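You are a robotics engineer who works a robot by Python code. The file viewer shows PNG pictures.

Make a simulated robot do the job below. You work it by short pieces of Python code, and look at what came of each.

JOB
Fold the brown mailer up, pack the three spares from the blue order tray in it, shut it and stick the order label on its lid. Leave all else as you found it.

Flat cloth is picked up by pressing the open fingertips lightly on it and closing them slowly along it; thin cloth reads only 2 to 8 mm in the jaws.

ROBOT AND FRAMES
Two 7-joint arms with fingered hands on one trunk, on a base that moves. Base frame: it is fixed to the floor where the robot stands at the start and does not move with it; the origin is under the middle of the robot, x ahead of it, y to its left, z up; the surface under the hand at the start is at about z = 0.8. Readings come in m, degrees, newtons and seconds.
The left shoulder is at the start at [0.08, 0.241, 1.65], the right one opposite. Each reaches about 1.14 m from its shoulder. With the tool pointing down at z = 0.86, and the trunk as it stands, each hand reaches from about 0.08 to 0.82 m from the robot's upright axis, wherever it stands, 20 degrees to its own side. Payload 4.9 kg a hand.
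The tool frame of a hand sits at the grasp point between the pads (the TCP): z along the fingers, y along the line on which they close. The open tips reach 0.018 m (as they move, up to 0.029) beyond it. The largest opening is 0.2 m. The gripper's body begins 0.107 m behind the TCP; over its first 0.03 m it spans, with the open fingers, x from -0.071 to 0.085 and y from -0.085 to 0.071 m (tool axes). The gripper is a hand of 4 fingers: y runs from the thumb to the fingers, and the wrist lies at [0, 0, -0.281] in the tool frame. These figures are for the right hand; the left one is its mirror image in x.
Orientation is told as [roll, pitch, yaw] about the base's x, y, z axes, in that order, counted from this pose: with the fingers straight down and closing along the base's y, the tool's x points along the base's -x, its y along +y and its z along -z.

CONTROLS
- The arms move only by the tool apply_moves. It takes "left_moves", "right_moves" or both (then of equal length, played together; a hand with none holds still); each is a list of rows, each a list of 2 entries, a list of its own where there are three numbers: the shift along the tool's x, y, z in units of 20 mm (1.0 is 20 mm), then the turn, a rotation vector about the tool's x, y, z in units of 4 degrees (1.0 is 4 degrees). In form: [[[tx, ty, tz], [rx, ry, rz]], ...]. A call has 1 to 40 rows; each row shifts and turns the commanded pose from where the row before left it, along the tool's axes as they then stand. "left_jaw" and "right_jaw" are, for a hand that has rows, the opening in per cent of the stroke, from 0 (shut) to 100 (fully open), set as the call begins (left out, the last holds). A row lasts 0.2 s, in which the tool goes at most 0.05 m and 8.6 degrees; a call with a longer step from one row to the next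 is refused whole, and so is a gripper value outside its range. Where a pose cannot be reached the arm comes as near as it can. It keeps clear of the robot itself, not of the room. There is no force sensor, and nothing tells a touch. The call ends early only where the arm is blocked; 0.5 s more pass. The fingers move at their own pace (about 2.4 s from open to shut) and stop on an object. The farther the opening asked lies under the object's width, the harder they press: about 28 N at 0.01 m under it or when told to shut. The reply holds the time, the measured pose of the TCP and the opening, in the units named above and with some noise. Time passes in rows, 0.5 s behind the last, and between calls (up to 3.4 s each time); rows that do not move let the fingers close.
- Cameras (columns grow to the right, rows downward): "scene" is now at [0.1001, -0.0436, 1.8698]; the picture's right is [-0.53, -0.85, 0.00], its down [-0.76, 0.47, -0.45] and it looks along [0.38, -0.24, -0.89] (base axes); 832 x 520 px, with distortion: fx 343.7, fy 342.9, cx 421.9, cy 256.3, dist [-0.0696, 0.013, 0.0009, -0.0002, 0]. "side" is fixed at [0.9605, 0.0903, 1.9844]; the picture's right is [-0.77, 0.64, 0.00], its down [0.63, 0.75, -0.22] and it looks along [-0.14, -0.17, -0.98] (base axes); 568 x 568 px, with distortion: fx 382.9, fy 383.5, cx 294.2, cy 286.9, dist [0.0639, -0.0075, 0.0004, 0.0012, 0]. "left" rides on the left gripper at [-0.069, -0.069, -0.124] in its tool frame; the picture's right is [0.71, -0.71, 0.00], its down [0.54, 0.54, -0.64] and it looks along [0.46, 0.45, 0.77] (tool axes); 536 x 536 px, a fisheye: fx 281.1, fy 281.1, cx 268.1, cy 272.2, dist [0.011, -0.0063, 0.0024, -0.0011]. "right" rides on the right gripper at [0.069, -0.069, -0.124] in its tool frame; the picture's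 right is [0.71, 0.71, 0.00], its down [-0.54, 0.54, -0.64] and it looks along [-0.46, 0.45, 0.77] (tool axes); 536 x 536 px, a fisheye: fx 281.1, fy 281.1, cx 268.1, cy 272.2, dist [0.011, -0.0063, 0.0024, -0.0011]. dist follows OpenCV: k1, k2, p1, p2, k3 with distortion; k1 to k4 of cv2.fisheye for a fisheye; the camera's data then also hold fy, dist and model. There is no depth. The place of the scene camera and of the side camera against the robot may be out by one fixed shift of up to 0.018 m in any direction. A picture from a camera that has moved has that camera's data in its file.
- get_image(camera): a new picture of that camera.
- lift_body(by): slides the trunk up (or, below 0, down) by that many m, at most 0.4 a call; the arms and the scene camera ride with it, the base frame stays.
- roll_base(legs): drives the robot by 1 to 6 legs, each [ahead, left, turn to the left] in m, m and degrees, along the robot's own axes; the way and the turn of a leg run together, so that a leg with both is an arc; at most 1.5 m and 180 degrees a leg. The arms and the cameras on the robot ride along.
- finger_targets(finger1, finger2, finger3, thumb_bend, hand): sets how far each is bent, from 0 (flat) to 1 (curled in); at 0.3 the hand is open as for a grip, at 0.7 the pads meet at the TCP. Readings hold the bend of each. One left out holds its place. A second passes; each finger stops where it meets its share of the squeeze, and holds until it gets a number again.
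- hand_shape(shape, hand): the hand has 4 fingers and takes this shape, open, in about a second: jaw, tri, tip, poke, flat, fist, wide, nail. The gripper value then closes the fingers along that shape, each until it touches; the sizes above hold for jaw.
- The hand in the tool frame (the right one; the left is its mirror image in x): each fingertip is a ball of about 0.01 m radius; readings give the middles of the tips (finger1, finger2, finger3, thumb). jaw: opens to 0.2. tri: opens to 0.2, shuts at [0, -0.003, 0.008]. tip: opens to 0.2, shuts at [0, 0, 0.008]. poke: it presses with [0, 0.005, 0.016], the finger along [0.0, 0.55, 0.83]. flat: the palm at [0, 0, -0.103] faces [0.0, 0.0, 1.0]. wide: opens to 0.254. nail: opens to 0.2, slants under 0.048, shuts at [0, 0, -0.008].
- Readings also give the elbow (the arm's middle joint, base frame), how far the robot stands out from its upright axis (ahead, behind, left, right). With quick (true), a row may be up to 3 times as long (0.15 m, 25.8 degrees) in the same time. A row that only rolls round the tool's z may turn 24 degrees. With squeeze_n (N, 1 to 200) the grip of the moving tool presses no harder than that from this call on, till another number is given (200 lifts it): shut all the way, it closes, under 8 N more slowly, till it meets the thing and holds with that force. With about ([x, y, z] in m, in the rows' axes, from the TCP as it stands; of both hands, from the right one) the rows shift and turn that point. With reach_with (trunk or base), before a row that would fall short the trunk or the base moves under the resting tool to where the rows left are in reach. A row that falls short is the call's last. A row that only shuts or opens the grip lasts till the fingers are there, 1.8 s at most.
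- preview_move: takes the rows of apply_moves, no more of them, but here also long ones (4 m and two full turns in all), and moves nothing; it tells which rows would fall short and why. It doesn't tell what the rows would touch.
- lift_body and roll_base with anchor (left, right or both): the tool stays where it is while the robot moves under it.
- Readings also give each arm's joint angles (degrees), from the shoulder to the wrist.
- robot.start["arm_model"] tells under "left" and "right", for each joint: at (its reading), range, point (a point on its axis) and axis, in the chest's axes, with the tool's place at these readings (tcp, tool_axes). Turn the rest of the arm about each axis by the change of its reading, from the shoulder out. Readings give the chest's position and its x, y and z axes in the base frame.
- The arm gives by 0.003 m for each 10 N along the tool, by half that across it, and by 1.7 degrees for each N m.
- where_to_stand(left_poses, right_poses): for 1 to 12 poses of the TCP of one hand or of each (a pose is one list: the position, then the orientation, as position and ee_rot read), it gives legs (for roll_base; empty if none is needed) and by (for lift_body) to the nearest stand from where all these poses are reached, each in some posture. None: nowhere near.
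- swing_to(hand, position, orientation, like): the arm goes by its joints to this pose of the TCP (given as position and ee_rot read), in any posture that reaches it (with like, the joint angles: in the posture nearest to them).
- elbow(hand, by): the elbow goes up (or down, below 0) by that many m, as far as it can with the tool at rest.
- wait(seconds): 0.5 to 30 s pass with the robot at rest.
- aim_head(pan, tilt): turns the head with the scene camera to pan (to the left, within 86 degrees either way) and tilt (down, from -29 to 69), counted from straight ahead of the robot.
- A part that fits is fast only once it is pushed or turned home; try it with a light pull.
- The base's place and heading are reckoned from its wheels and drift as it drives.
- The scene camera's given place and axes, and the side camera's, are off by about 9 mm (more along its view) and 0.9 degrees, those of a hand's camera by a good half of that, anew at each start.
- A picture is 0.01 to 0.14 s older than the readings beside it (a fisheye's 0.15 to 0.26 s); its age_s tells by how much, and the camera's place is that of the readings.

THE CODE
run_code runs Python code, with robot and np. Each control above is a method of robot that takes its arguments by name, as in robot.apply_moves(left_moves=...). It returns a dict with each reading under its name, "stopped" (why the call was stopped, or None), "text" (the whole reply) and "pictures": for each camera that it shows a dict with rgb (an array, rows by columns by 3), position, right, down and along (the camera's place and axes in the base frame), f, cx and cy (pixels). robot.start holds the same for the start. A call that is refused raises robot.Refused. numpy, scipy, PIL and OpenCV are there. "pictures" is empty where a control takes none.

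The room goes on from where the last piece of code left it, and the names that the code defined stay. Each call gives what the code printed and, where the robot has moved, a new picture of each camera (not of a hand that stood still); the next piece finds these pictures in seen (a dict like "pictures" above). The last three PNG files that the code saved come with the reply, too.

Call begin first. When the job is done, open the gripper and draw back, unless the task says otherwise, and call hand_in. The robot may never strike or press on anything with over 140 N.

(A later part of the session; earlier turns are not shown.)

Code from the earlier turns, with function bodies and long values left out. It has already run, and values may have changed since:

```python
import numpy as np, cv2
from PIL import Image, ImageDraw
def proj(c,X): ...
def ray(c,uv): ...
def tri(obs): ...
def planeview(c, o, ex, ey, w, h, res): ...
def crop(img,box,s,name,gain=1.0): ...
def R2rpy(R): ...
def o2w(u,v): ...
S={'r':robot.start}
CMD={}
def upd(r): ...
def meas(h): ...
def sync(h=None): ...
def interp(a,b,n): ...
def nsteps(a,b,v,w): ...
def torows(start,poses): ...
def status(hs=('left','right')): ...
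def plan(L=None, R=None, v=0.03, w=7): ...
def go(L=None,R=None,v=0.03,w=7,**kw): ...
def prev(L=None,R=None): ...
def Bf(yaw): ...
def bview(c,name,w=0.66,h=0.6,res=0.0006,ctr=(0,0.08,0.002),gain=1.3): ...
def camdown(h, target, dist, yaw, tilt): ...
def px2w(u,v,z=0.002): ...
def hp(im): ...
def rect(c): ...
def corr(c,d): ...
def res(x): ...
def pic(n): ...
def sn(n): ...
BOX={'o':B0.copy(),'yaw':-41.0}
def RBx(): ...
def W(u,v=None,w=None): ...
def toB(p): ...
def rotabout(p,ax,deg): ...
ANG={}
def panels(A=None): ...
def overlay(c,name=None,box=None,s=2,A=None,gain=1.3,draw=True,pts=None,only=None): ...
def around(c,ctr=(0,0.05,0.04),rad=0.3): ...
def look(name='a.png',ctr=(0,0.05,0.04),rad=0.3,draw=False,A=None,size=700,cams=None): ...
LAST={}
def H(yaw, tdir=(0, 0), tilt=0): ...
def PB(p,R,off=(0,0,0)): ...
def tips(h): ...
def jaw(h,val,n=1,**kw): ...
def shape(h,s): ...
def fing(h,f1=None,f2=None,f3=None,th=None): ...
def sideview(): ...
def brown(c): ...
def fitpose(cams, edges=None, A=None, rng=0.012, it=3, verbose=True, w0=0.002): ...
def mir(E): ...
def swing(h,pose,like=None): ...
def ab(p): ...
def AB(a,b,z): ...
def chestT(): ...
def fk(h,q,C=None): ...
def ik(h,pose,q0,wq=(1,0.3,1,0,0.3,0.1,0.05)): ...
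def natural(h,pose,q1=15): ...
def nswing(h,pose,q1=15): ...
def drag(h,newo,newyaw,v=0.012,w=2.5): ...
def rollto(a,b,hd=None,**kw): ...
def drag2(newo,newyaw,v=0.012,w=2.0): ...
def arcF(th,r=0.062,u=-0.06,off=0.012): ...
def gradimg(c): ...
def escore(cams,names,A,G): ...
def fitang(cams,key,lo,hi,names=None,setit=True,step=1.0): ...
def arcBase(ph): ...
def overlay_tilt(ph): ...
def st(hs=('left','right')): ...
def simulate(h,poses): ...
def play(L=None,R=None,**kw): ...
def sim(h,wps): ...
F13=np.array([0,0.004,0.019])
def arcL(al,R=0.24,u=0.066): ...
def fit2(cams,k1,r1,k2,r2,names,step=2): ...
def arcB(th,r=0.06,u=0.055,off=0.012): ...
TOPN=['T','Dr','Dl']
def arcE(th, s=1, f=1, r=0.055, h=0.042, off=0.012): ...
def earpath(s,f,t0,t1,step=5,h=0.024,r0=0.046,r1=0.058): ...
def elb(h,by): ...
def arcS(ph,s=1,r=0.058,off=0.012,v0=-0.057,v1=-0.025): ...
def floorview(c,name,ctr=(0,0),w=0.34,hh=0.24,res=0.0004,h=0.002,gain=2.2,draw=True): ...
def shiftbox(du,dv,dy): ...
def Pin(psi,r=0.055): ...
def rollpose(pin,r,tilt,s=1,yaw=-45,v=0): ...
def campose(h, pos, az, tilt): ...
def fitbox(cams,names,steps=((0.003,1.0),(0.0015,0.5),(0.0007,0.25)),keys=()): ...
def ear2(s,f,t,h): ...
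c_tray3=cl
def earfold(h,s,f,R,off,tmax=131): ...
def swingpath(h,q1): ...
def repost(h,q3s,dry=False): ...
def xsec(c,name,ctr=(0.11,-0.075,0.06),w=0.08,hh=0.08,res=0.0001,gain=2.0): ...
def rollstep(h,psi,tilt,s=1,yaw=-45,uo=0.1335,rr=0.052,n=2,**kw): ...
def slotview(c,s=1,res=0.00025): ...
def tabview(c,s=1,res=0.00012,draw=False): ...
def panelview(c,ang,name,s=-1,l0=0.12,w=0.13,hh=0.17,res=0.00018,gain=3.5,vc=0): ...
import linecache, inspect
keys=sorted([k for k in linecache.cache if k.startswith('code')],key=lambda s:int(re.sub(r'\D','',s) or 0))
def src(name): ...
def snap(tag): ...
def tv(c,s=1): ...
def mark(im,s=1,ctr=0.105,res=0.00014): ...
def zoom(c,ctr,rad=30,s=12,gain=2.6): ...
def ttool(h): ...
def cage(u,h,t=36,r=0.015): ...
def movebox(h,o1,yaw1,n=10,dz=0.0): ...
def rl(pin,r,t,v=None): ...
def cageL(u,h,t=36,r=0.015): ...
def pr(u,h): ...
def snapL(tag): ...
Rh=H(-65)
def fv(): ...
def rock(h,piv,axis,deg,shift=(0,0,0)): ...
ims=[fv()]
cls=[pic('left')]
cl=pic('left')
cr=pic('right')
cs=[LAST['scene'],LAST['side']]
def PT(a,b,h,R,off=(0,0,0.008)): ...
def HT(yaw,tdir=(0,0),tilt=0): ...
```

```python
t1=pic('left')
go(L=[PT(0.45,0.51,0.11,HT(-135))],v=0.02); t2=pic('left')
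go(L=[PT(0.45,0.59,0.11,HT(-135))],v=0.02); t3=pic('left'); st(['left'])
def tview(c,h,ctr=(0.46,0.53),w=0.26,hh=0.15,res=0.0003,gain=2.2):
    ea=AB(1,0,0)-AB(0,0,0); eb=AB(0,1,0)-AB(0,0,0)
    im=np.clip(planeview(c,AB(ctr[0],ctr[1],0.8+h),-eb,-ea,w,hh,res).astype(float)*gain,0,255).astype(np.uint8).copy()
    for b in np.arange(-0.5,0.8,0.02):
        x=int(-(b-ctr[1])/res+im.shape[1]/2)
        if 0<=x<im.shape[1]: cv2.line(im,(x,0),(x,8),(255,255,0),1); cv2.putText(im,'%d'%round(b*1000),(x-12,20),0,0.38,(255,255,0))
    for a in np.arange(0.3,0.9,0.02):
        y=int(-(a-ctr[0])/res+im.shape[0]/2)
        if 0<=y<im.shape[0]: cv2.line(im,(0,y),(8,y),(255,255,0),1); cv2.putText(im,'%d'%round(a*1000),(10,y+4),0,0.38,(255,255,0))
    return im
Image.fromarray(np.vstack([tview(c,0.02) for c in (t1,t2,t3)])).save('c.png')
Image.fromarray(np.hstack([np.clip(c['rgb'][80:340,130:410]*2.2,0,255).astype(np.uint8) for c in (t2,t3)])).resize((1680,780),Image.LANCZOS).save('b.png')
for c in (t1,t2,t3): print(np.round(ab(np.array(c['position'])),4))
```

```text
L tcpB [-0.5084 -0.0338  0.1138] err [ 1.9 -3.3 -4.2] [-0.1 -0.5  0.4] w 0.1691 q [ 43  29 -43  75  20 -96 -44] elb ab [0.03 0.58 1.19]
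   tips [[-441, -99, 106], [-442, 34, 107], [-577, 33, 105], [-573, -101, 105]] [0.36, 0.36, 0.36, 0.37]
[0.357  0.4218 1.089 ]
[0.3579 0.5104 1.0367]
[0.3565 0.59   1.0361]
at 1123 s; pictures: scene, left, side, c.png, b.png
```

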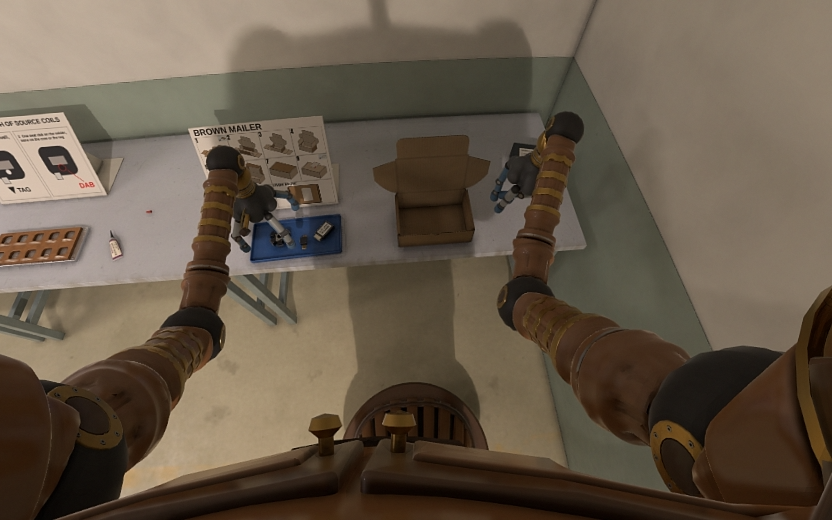

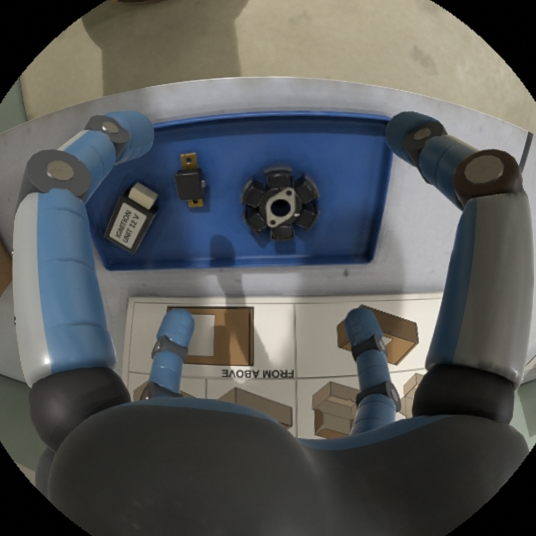

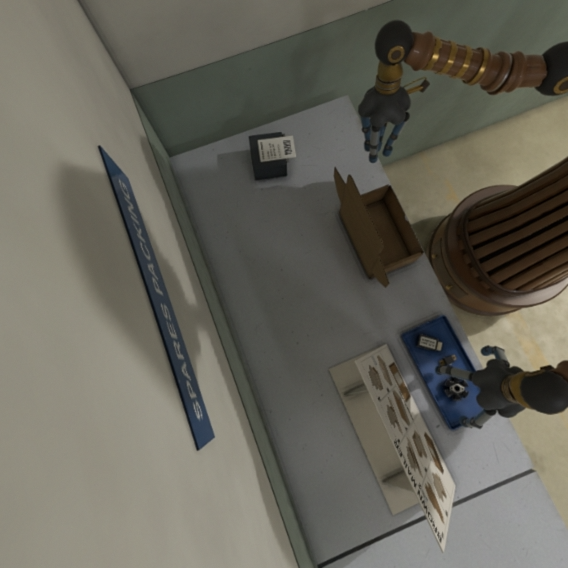

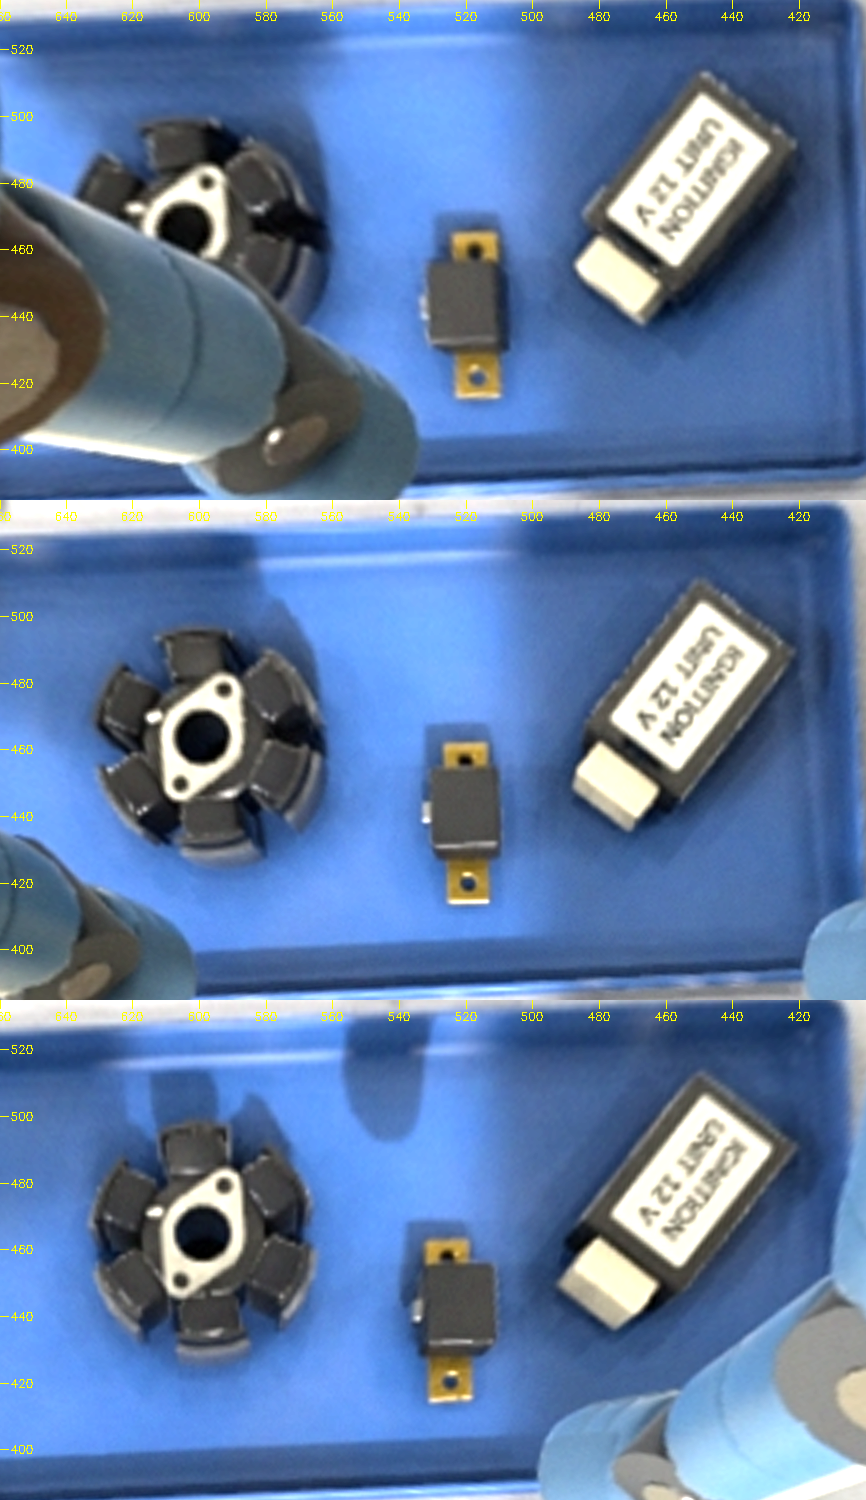

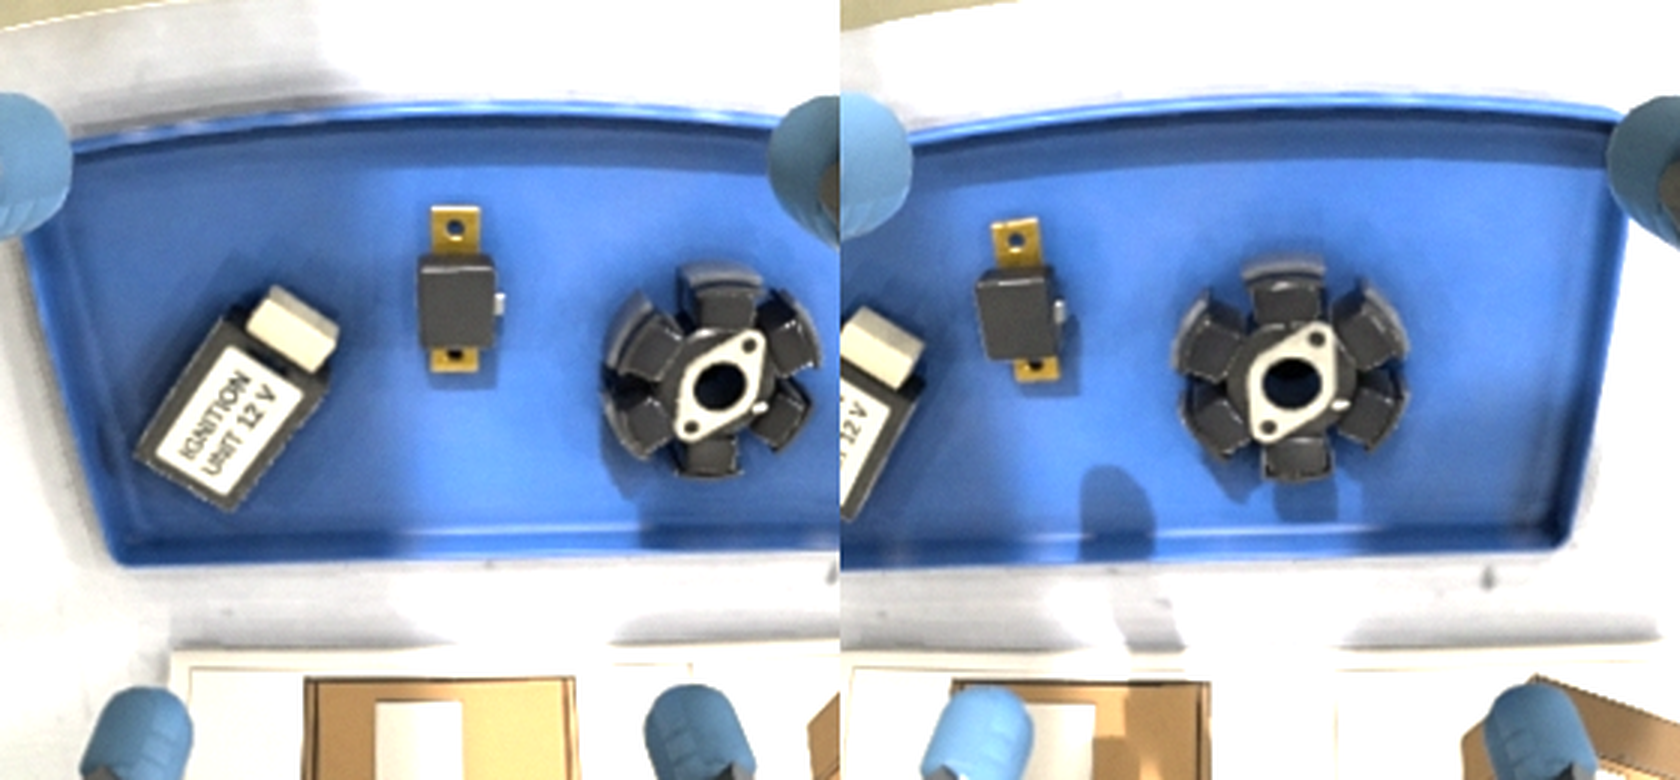

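```python
c=t3; p,R=meas('left')
def tool_on_plane(uv,y):
    r=R.T@ray(c,uv); o=R.T@(np.array(c['position'])-p); t=(y-o[1])/r[1]; return o+t*r
for j,pip,dip in ((85,(57,171),(107,128)),(52,(93,180),(160,167)),(45,(100,184),(164,166)),(26,(133,199),(197,185)),(5,(172,222),(228,215))):
    print(j,'PIP',np.round(tool_on_plane(pip,-0.0105)*1000),'DIP',np.round(tool_on_plane(dip,-0.0095)*1000))
def featab(obs):
    X,e=tri([(c_,proj(c_,AB(a,b,0.82))) for c_,(b,a) in obs]); return np.round(ab(X),4),np.round(np.array(e)*1000,1)
print('stator',featab(zip((t1,t2,t3),((.604,.466),(.5993,.4635),(.599,.4645)))))
print('coil',featab(zip((t1,t2,t3),((.521,.4445),(.5203,.443),(.521,.444)))))
print('coil hole',featab(zip((t1,t2,t3),((.5168,.4215),(.5193,.4197),(.5246,.4205)))))
print('unit',featab(zip((t1,t2,t3),((.453,.481),(.4525,.4785),(.4515,.481)))))
```

```text
85 PIP [-93. -11. -57.] DIP [-99. -10. -15.]
52 PIP [-83. -11. -50.] DIP [-70. -10. -14.]
45 PIP [-81. -11. -49.] DIP [-69. -10. -11.]
26 PIP [-69. -11. -45.] DIP [-52. -10.  -6.]
5 PIP [-54. -11. -43.] DIP [-33. -10. -10.]
stator (array([0.462 , 0.5984, 0.8259]), array([1.8, 1.7, 0.5]))
coil (array([0.444 , 0.5207, 0.8197]), array([0.7, 0.9, 0.2]))
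coil hole (array([0.4239, 0.5206, 0.8078]), array([0.7, 1. , 0.4]))
unit (array([0.4794, 0.4527, 0.8214]), array([0.8, 1.5, 0.7]))
at 1123 s; pictures: none, as the robot has not moved
```

```python
def goc(h,pose,v=0.01,**kw):
    go(**{h[0].upper():[pose]},v=v,**kw)
    e=pose[0]-meas(h)[0]
    if np.linalg.norm(e)>0.001:
        go(**{h[0].upper():[(pose[0]+e,pose[1])]},v=v)
    return e
def tipsT(h): return np.round((np.array([ab(W(t)) for t in tips(h)])-[0,0,0.8])*1000).astype(int).tolist()
UN=(0.473,0.4568); Ru=HT(-126)
go(L=[PT(0.46,0.50,0.10,Ru)],v=0.02,left_jaw=39)
e=goc('left',PT(*UN,0.045,Ru),v=0.012); print(e); st(['left']); print(tipsT('left'))
cl=pic('left')
def show(c,pts,name,box=(130,110,410,370),s=3.2,gain=2.2): overlay(c,name,box=box,s=s,gain=gain,draw=False,pts=pts)
pts=[W(t)*[1,1,0]+[0,0,0.814] for t in tips('left')]
show(cl,pts,'b.png')
Image.fromarray(tview(cl,0.021,ctr=(0.47,0.47),w=0.16,hh=0.15,res=0.0002)).save('c.png')
```

```text
[ 0.00240466 -0.00199136  0.0037    ]
L tcpB [-0.3764 -0.0042  0.0544] err [-0.2 -0.8 -2.3] [-0.1 -0.4  0.3] w 0.0781 q [ 28  30 -43  64  21 -87 -24] elb ab [0.07 0.53 1.2 ]
   tips [[-337, -32, 47], [-348, 36, 47], [-416, 23, 46], [-405, -45, 46]] [0.55, 0.54, 0.55, 0.54]
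[[447, 416, 47], [515, 427, 47], [502, 495, 46], [435, 485, 46]]
at 1128 s; pictures: scene, left, side, b.png, c.png
```

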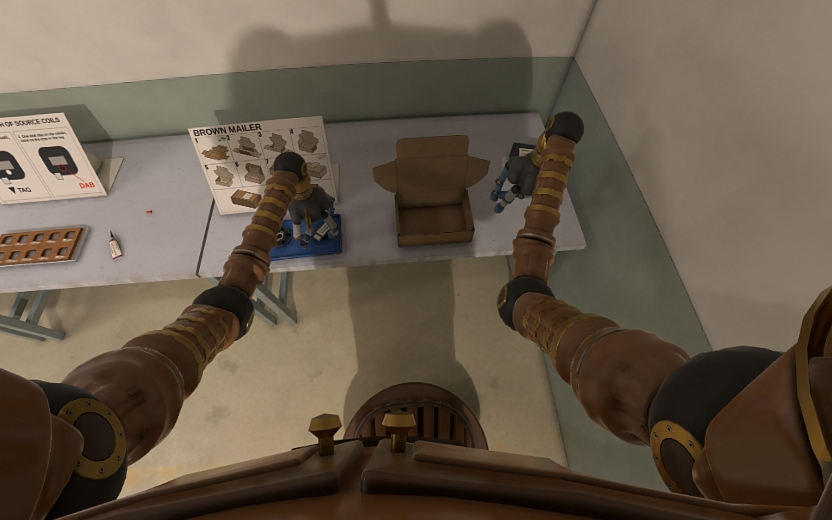

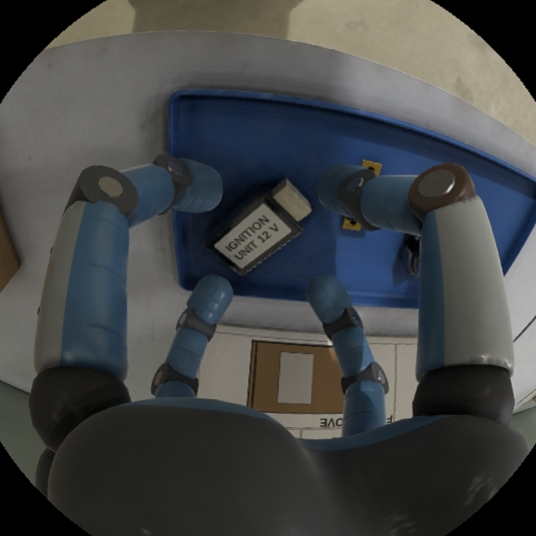

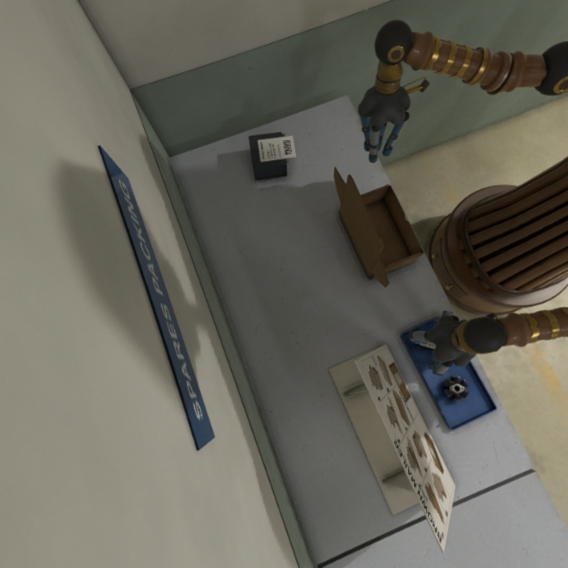

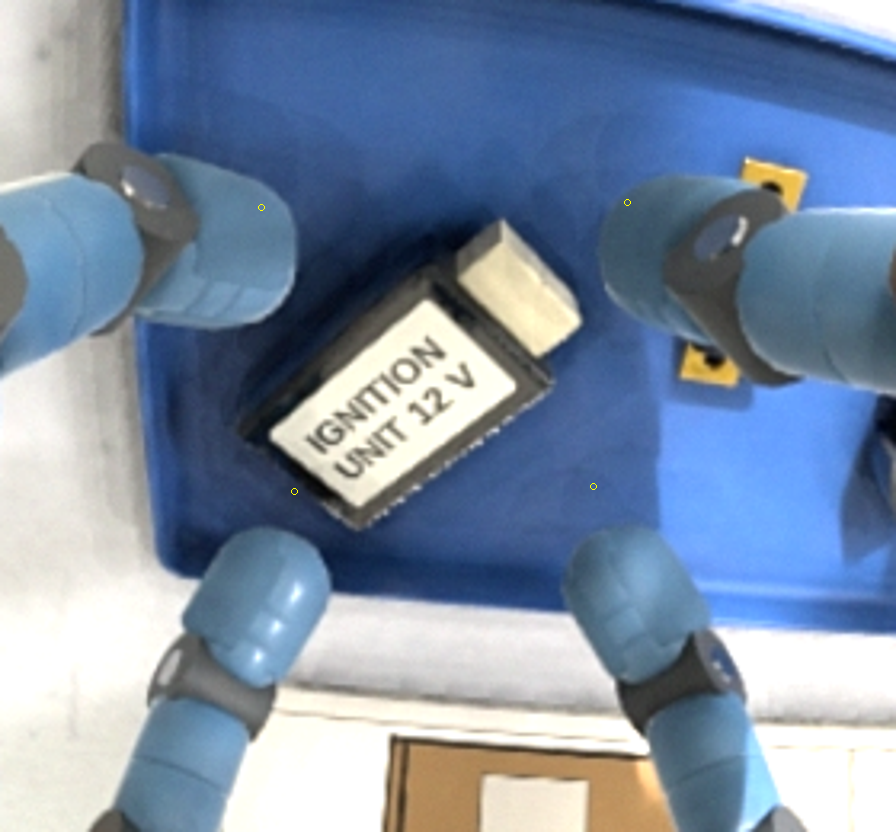

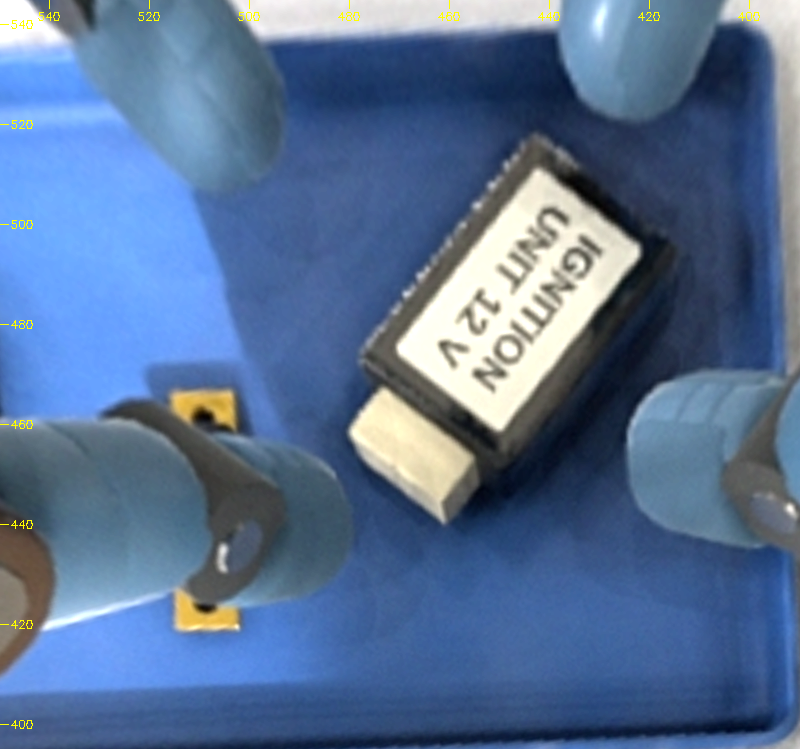

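```python
def nudge(h,da=0,db=0,dz=0,v=0.006,**kw):
    p,R=CMD[h]; go(**{h[0].upper():[(p+AB(da,db,dz)-AB(0,0,0),R)]},v=v,**kw)
nudge('left',0.002,-0.005,-0.014); print(tipsT('left'))
cl=pic('left')
show(cl,[W(t) for t in tips('left')]+[W(t)*[1,1,0]+[0,0,0.821] for t in tips('left')],'b.png')
im=tview(cl,0.021,ctr=(0.47,0.47),w=0.16,hh=0.15,res=0.0002)
def marktips(im,h,ctr,res):
    for t in tips(h):
        a,b,_=ab(W(t)); cv2.circle(im,(int(-(b-ctr[1])/res+im.shape[1]/2),int(-(a-ctr[0])/res+im.shape[0]/2)),int(0.0105/res),(255,0,0),1)
    return im
Image.fromarray(marktips(im,'left',(0.47,0.47),0.0002)).save('c.png')
```

```text
[[449, 410, 33], [517, 421, 33], [504, 489, 32], [436, 479, 32]]
at 1128 s; pictures: scene, left, side, b.png, c.png
```

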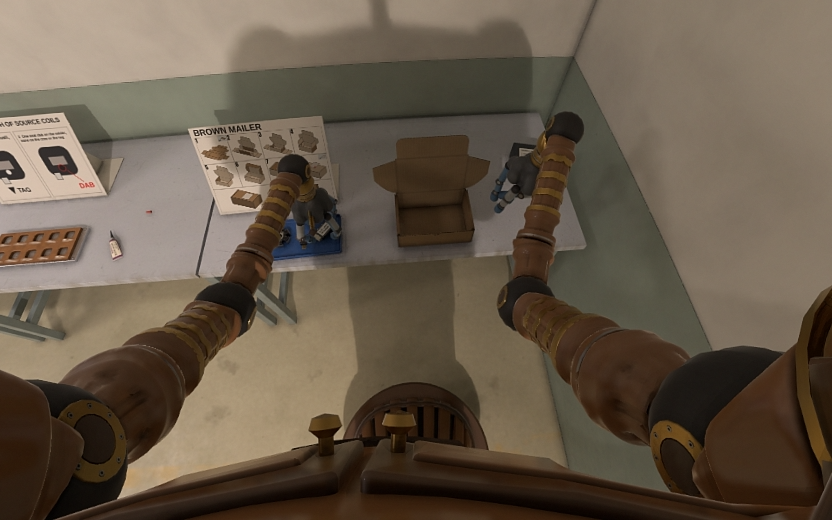

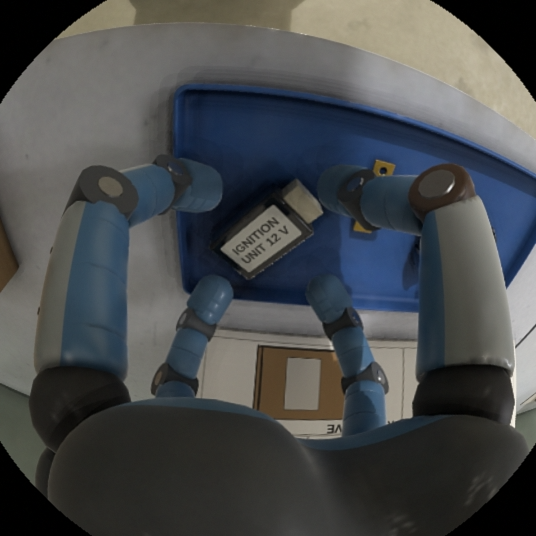

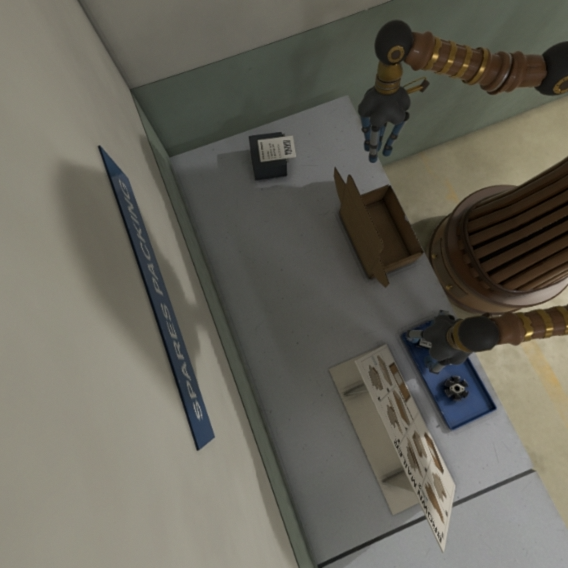

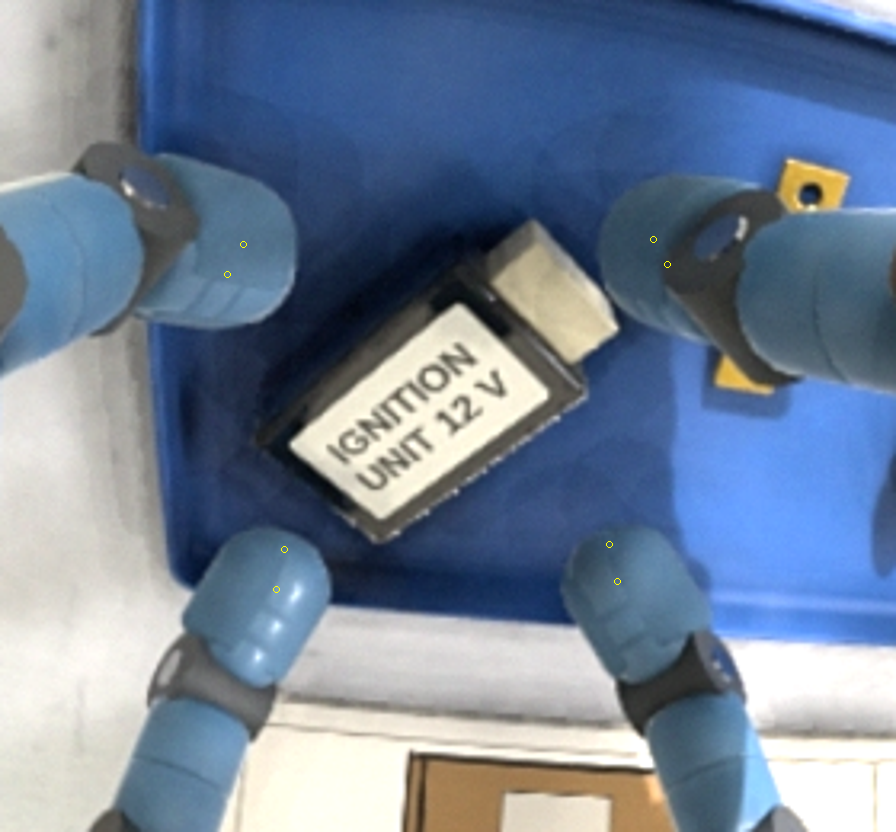

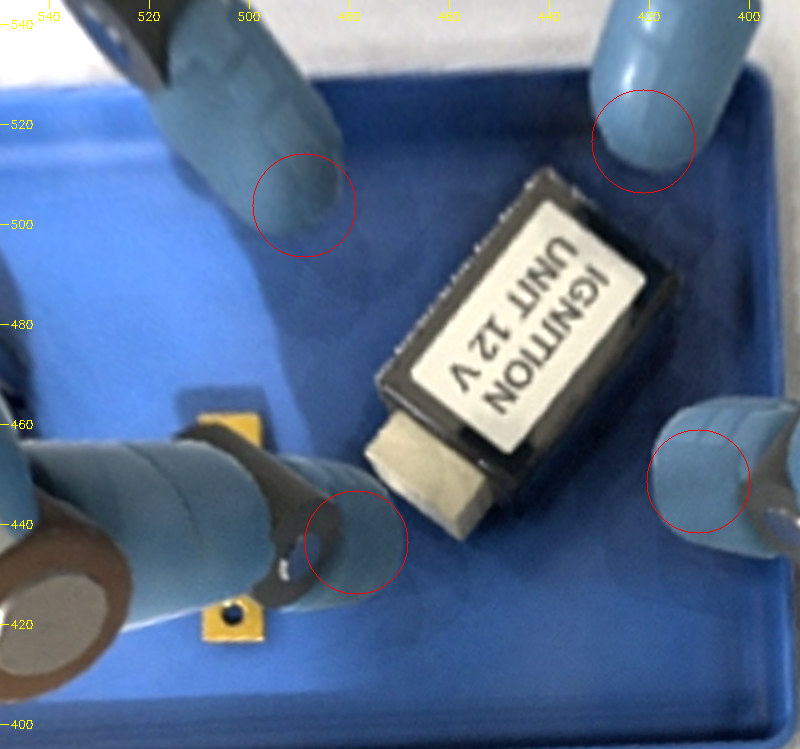

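```python
def spic(n):
    upd(robot.wait(seconds=0.6)); return pic(n)
ims=[]
for i in range(2):
    cl=spic('left'); print(tipsT('left'),np.round(ab(np.array(cl['position'])),4))
    ims.append(marktips(tview(cl,0.021,ctr=(0.47,0.47),w=0.16,hh=0.15,res=0.0002),'left',(0.47,0.47),0.0002))
Image.fromarray(np.hstack(ims)).save('c.png')
```

```text
[[448, 411, 33], [516, 422, 33], [504, 489, 33], [436, 479, 32]] [0.3865 0.4358 0.9624]
[[448, 411, 33], [516, 422, 33], [504, 489, 33], [436, 479, 32]] [0.3864 0.4359 0.9624]
at 1130 s; pictures: scene, side, c.png
```

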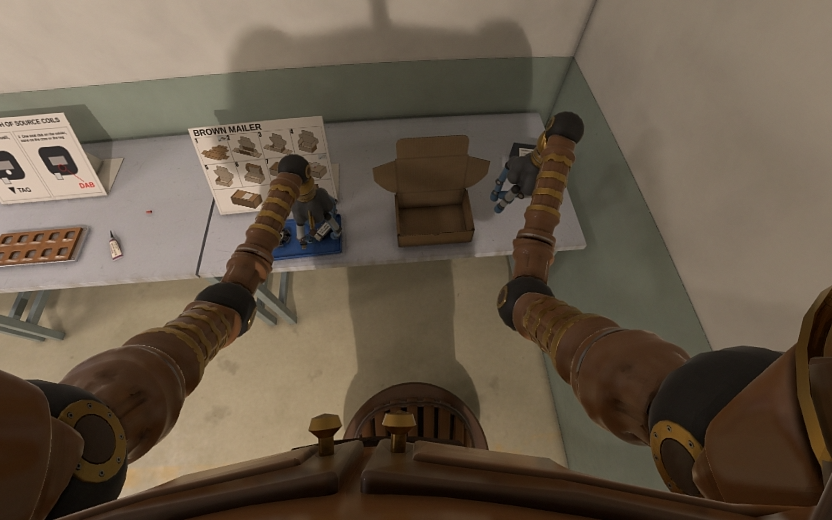

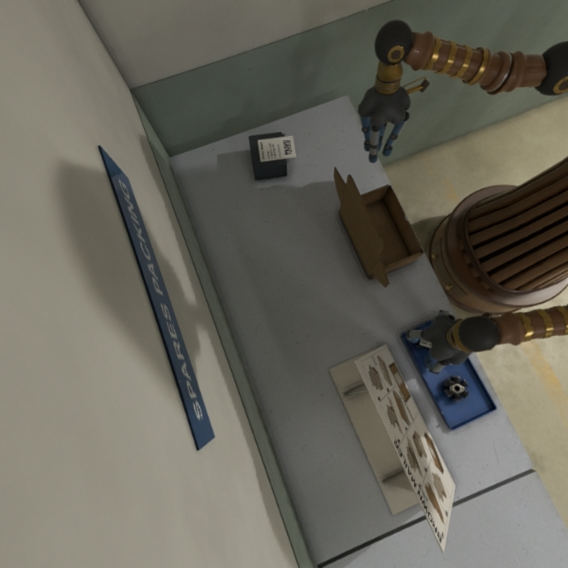

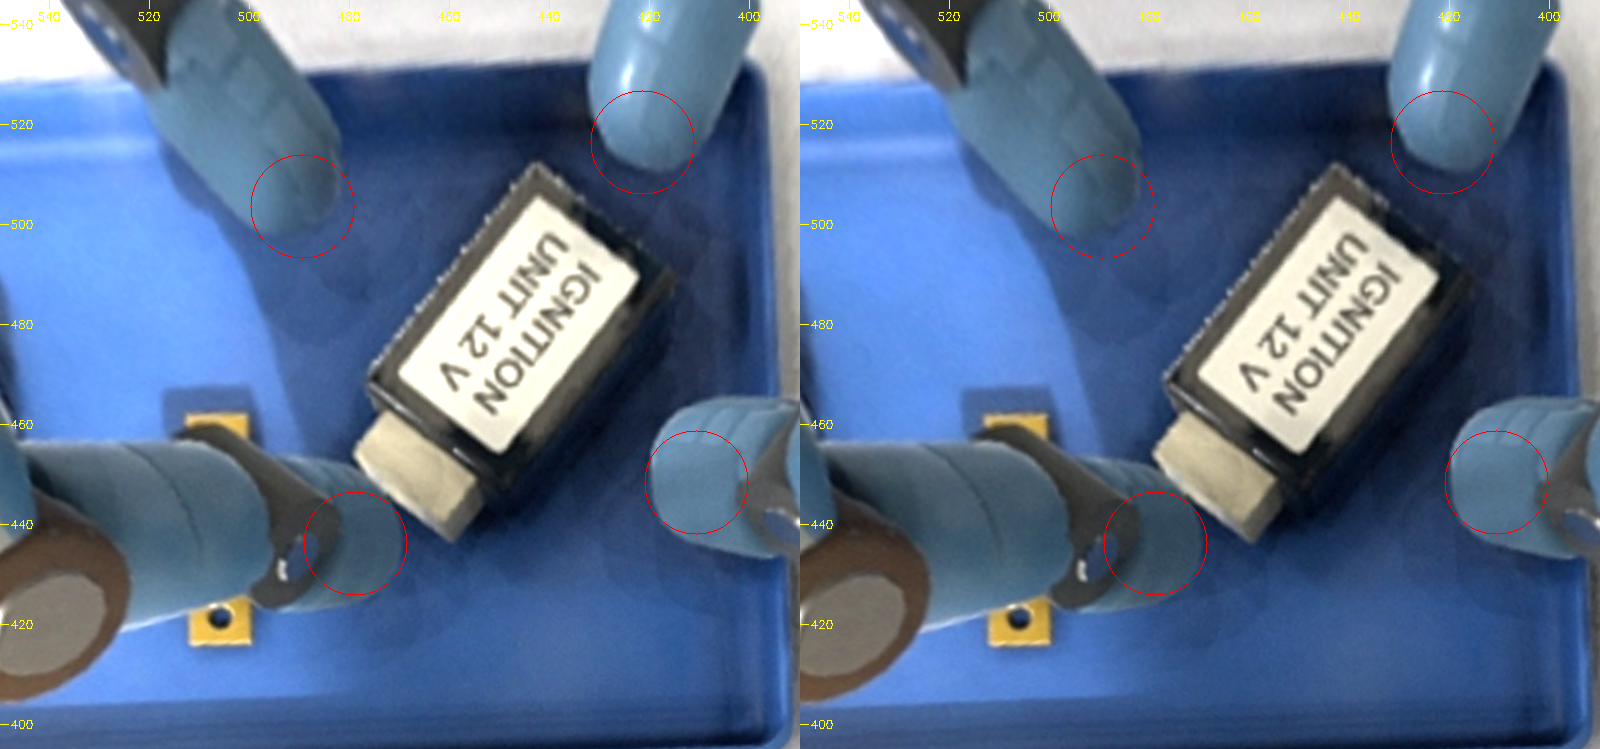

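```python
nudge('left',0.0,0.0,-0.018,v=0.005); print(tipsT('left')); st(['left'])
jaw('left',0,3,squeeze_n=16); st(['left']); print(S['r']['left_fingertips'])
cl=spic('left'); show(cl,[],'b.png')
```

```text
[[450, 412, 16], [518, 423, 16], [505, 490, 15], [438, 480, 15]]
L tcpB [-0.3716 -0.0011  0.0235] err [-0.4  0.2 -1.2] [-0.  -0.4  0.3] w 0.0786 q [ 26  31 -43  58  21 -82 -24] elb ab [0.07 0.52 1.2 ]
   tips [[-332, -29, 16], [-343, 39, 16], [-411, 26, 15], [-400, -42, 15]] [0.55, 0.54, 0.55, 0.54]
L tcpB [-0.3711 -0.002   0.0247] err [ 0.1 -0.7 -0. ] [-0.  -0.4  0.3] w 0.0637 q [ 26  31 -43  58  21 -82 -24] elb ab [0.07 0.52 1.2 ]
   tips [[-340, -24, 15], [-344, 35, 17], [-402, 20, 16], [-396, -39, 16]] [0.58, 0.56, 0.59, 0.57]
[[-0.0378, -0.0002, 0.0096], [-0.0005, 0.0461, 0.0078], [0.0375, 0.0, 0.0082], [-0.0006, -0.0444, 0.0081]]
at 1132 s; pictures: scene, left, side, b.png
```

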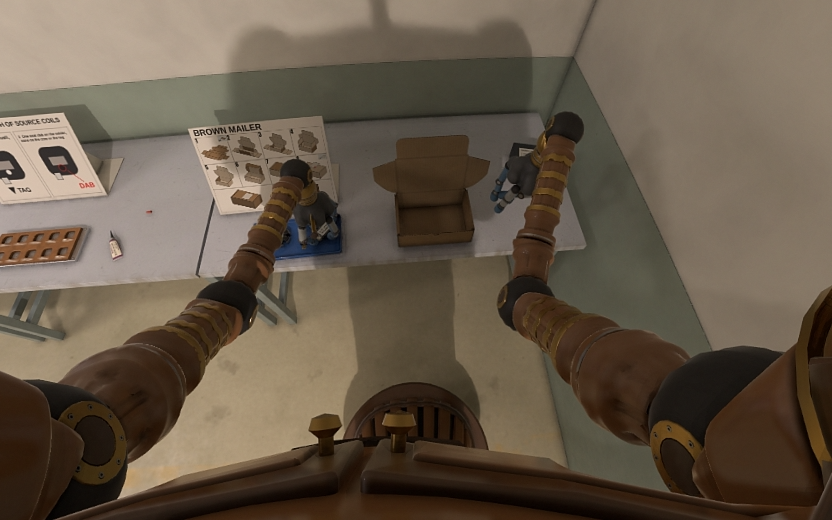

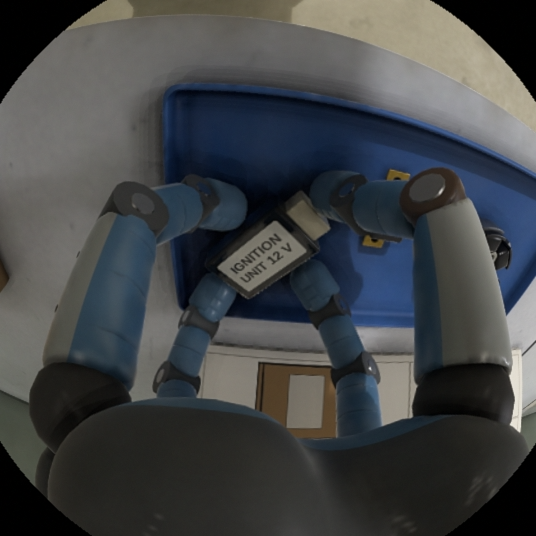

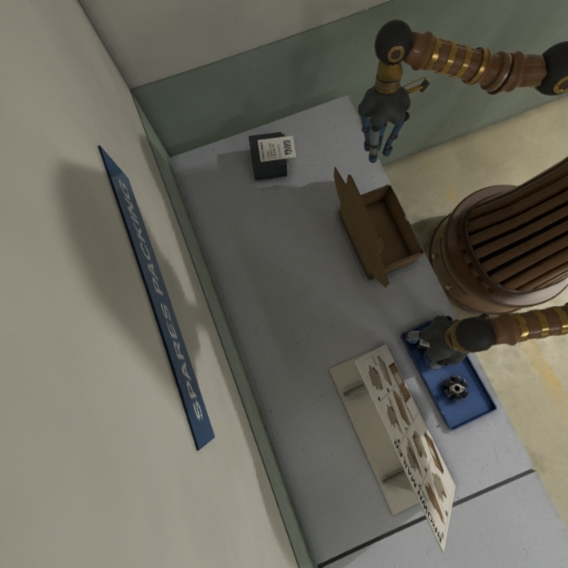

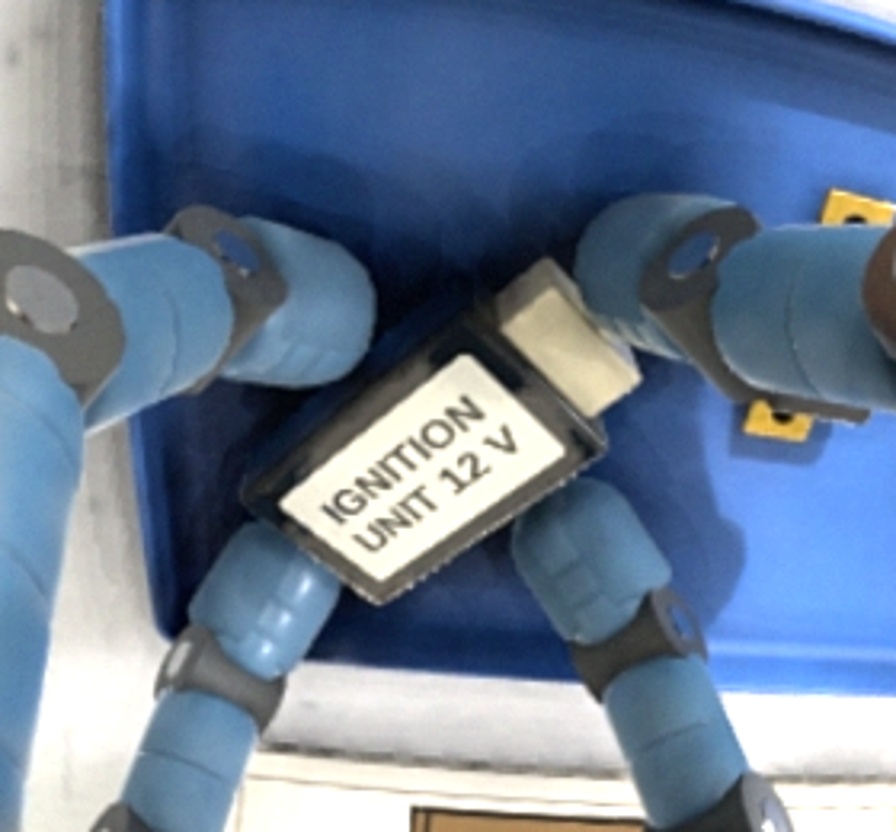

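```python
nudge('left',0,0,0.02,v=0.005); cl=spic('left'); st(['left']); show(cl,[],'b.png')
ok=S['r']['left_width']>0.05
print(S['r']['left_fingertips'])
if ok:
    nudge('left',-0.01,0,0.10,v=0.015)
    Rb_=H(-135)
    go(L=[PB((-0.18,-0.012,0.135),Rb_,(0,0,0.008)),PB((0.025,-0.006,0.135),Rb_,(0,0,0.008))],v=0.02,w=4)
    cl=spic('left'); st(['left']); overlay(cl,'c.png',s=1.6,gain=2.0,only=['Sl','Sr','base','F','B'])
    look('a.png',ctr=(0,0,0.08),rad=0.25,draw=True)
```

```text
L tcpB [-0.3712 -0.003   0.0429] err [-0.  -1.7 -1.8] [-0.1 -0.4  0.3] w 0.0568 q [ 27  31 -43  62  21 -85 -24] elb ab [0.07 0.52 1.2 ]
   tips [[-351, -19, 35], [-347, 32, 35], [-393, 12, 36], [-395, -37, 36]] [0.64, 0.57, 0.64, 0.57]
[[-0.0258, -0.0014, 0.0077], [0.0, 0.0424, 0.008], [0.0263, 0.0, 0.0067], [-0.0001, -0.0411, 0.0065]]
L tcpB [ 0.0258 -0.0073  0.1425] err [ 0.8 -1.3 -0.5] [-0.4 -0.5  0. ] w 0.0568 q [-12  47 -41  48  29 -87  -1] elb ab [0.15 0.33 1.28]
   tips [[43, -26, 135], [55, 24, 136], [6, 10, 134], [-3, -37, 136]] [0.64, 0.57, 0.64, 0.57]
at 1142 s; pictures: scene, left, side, b.png, c.png, a.png
```

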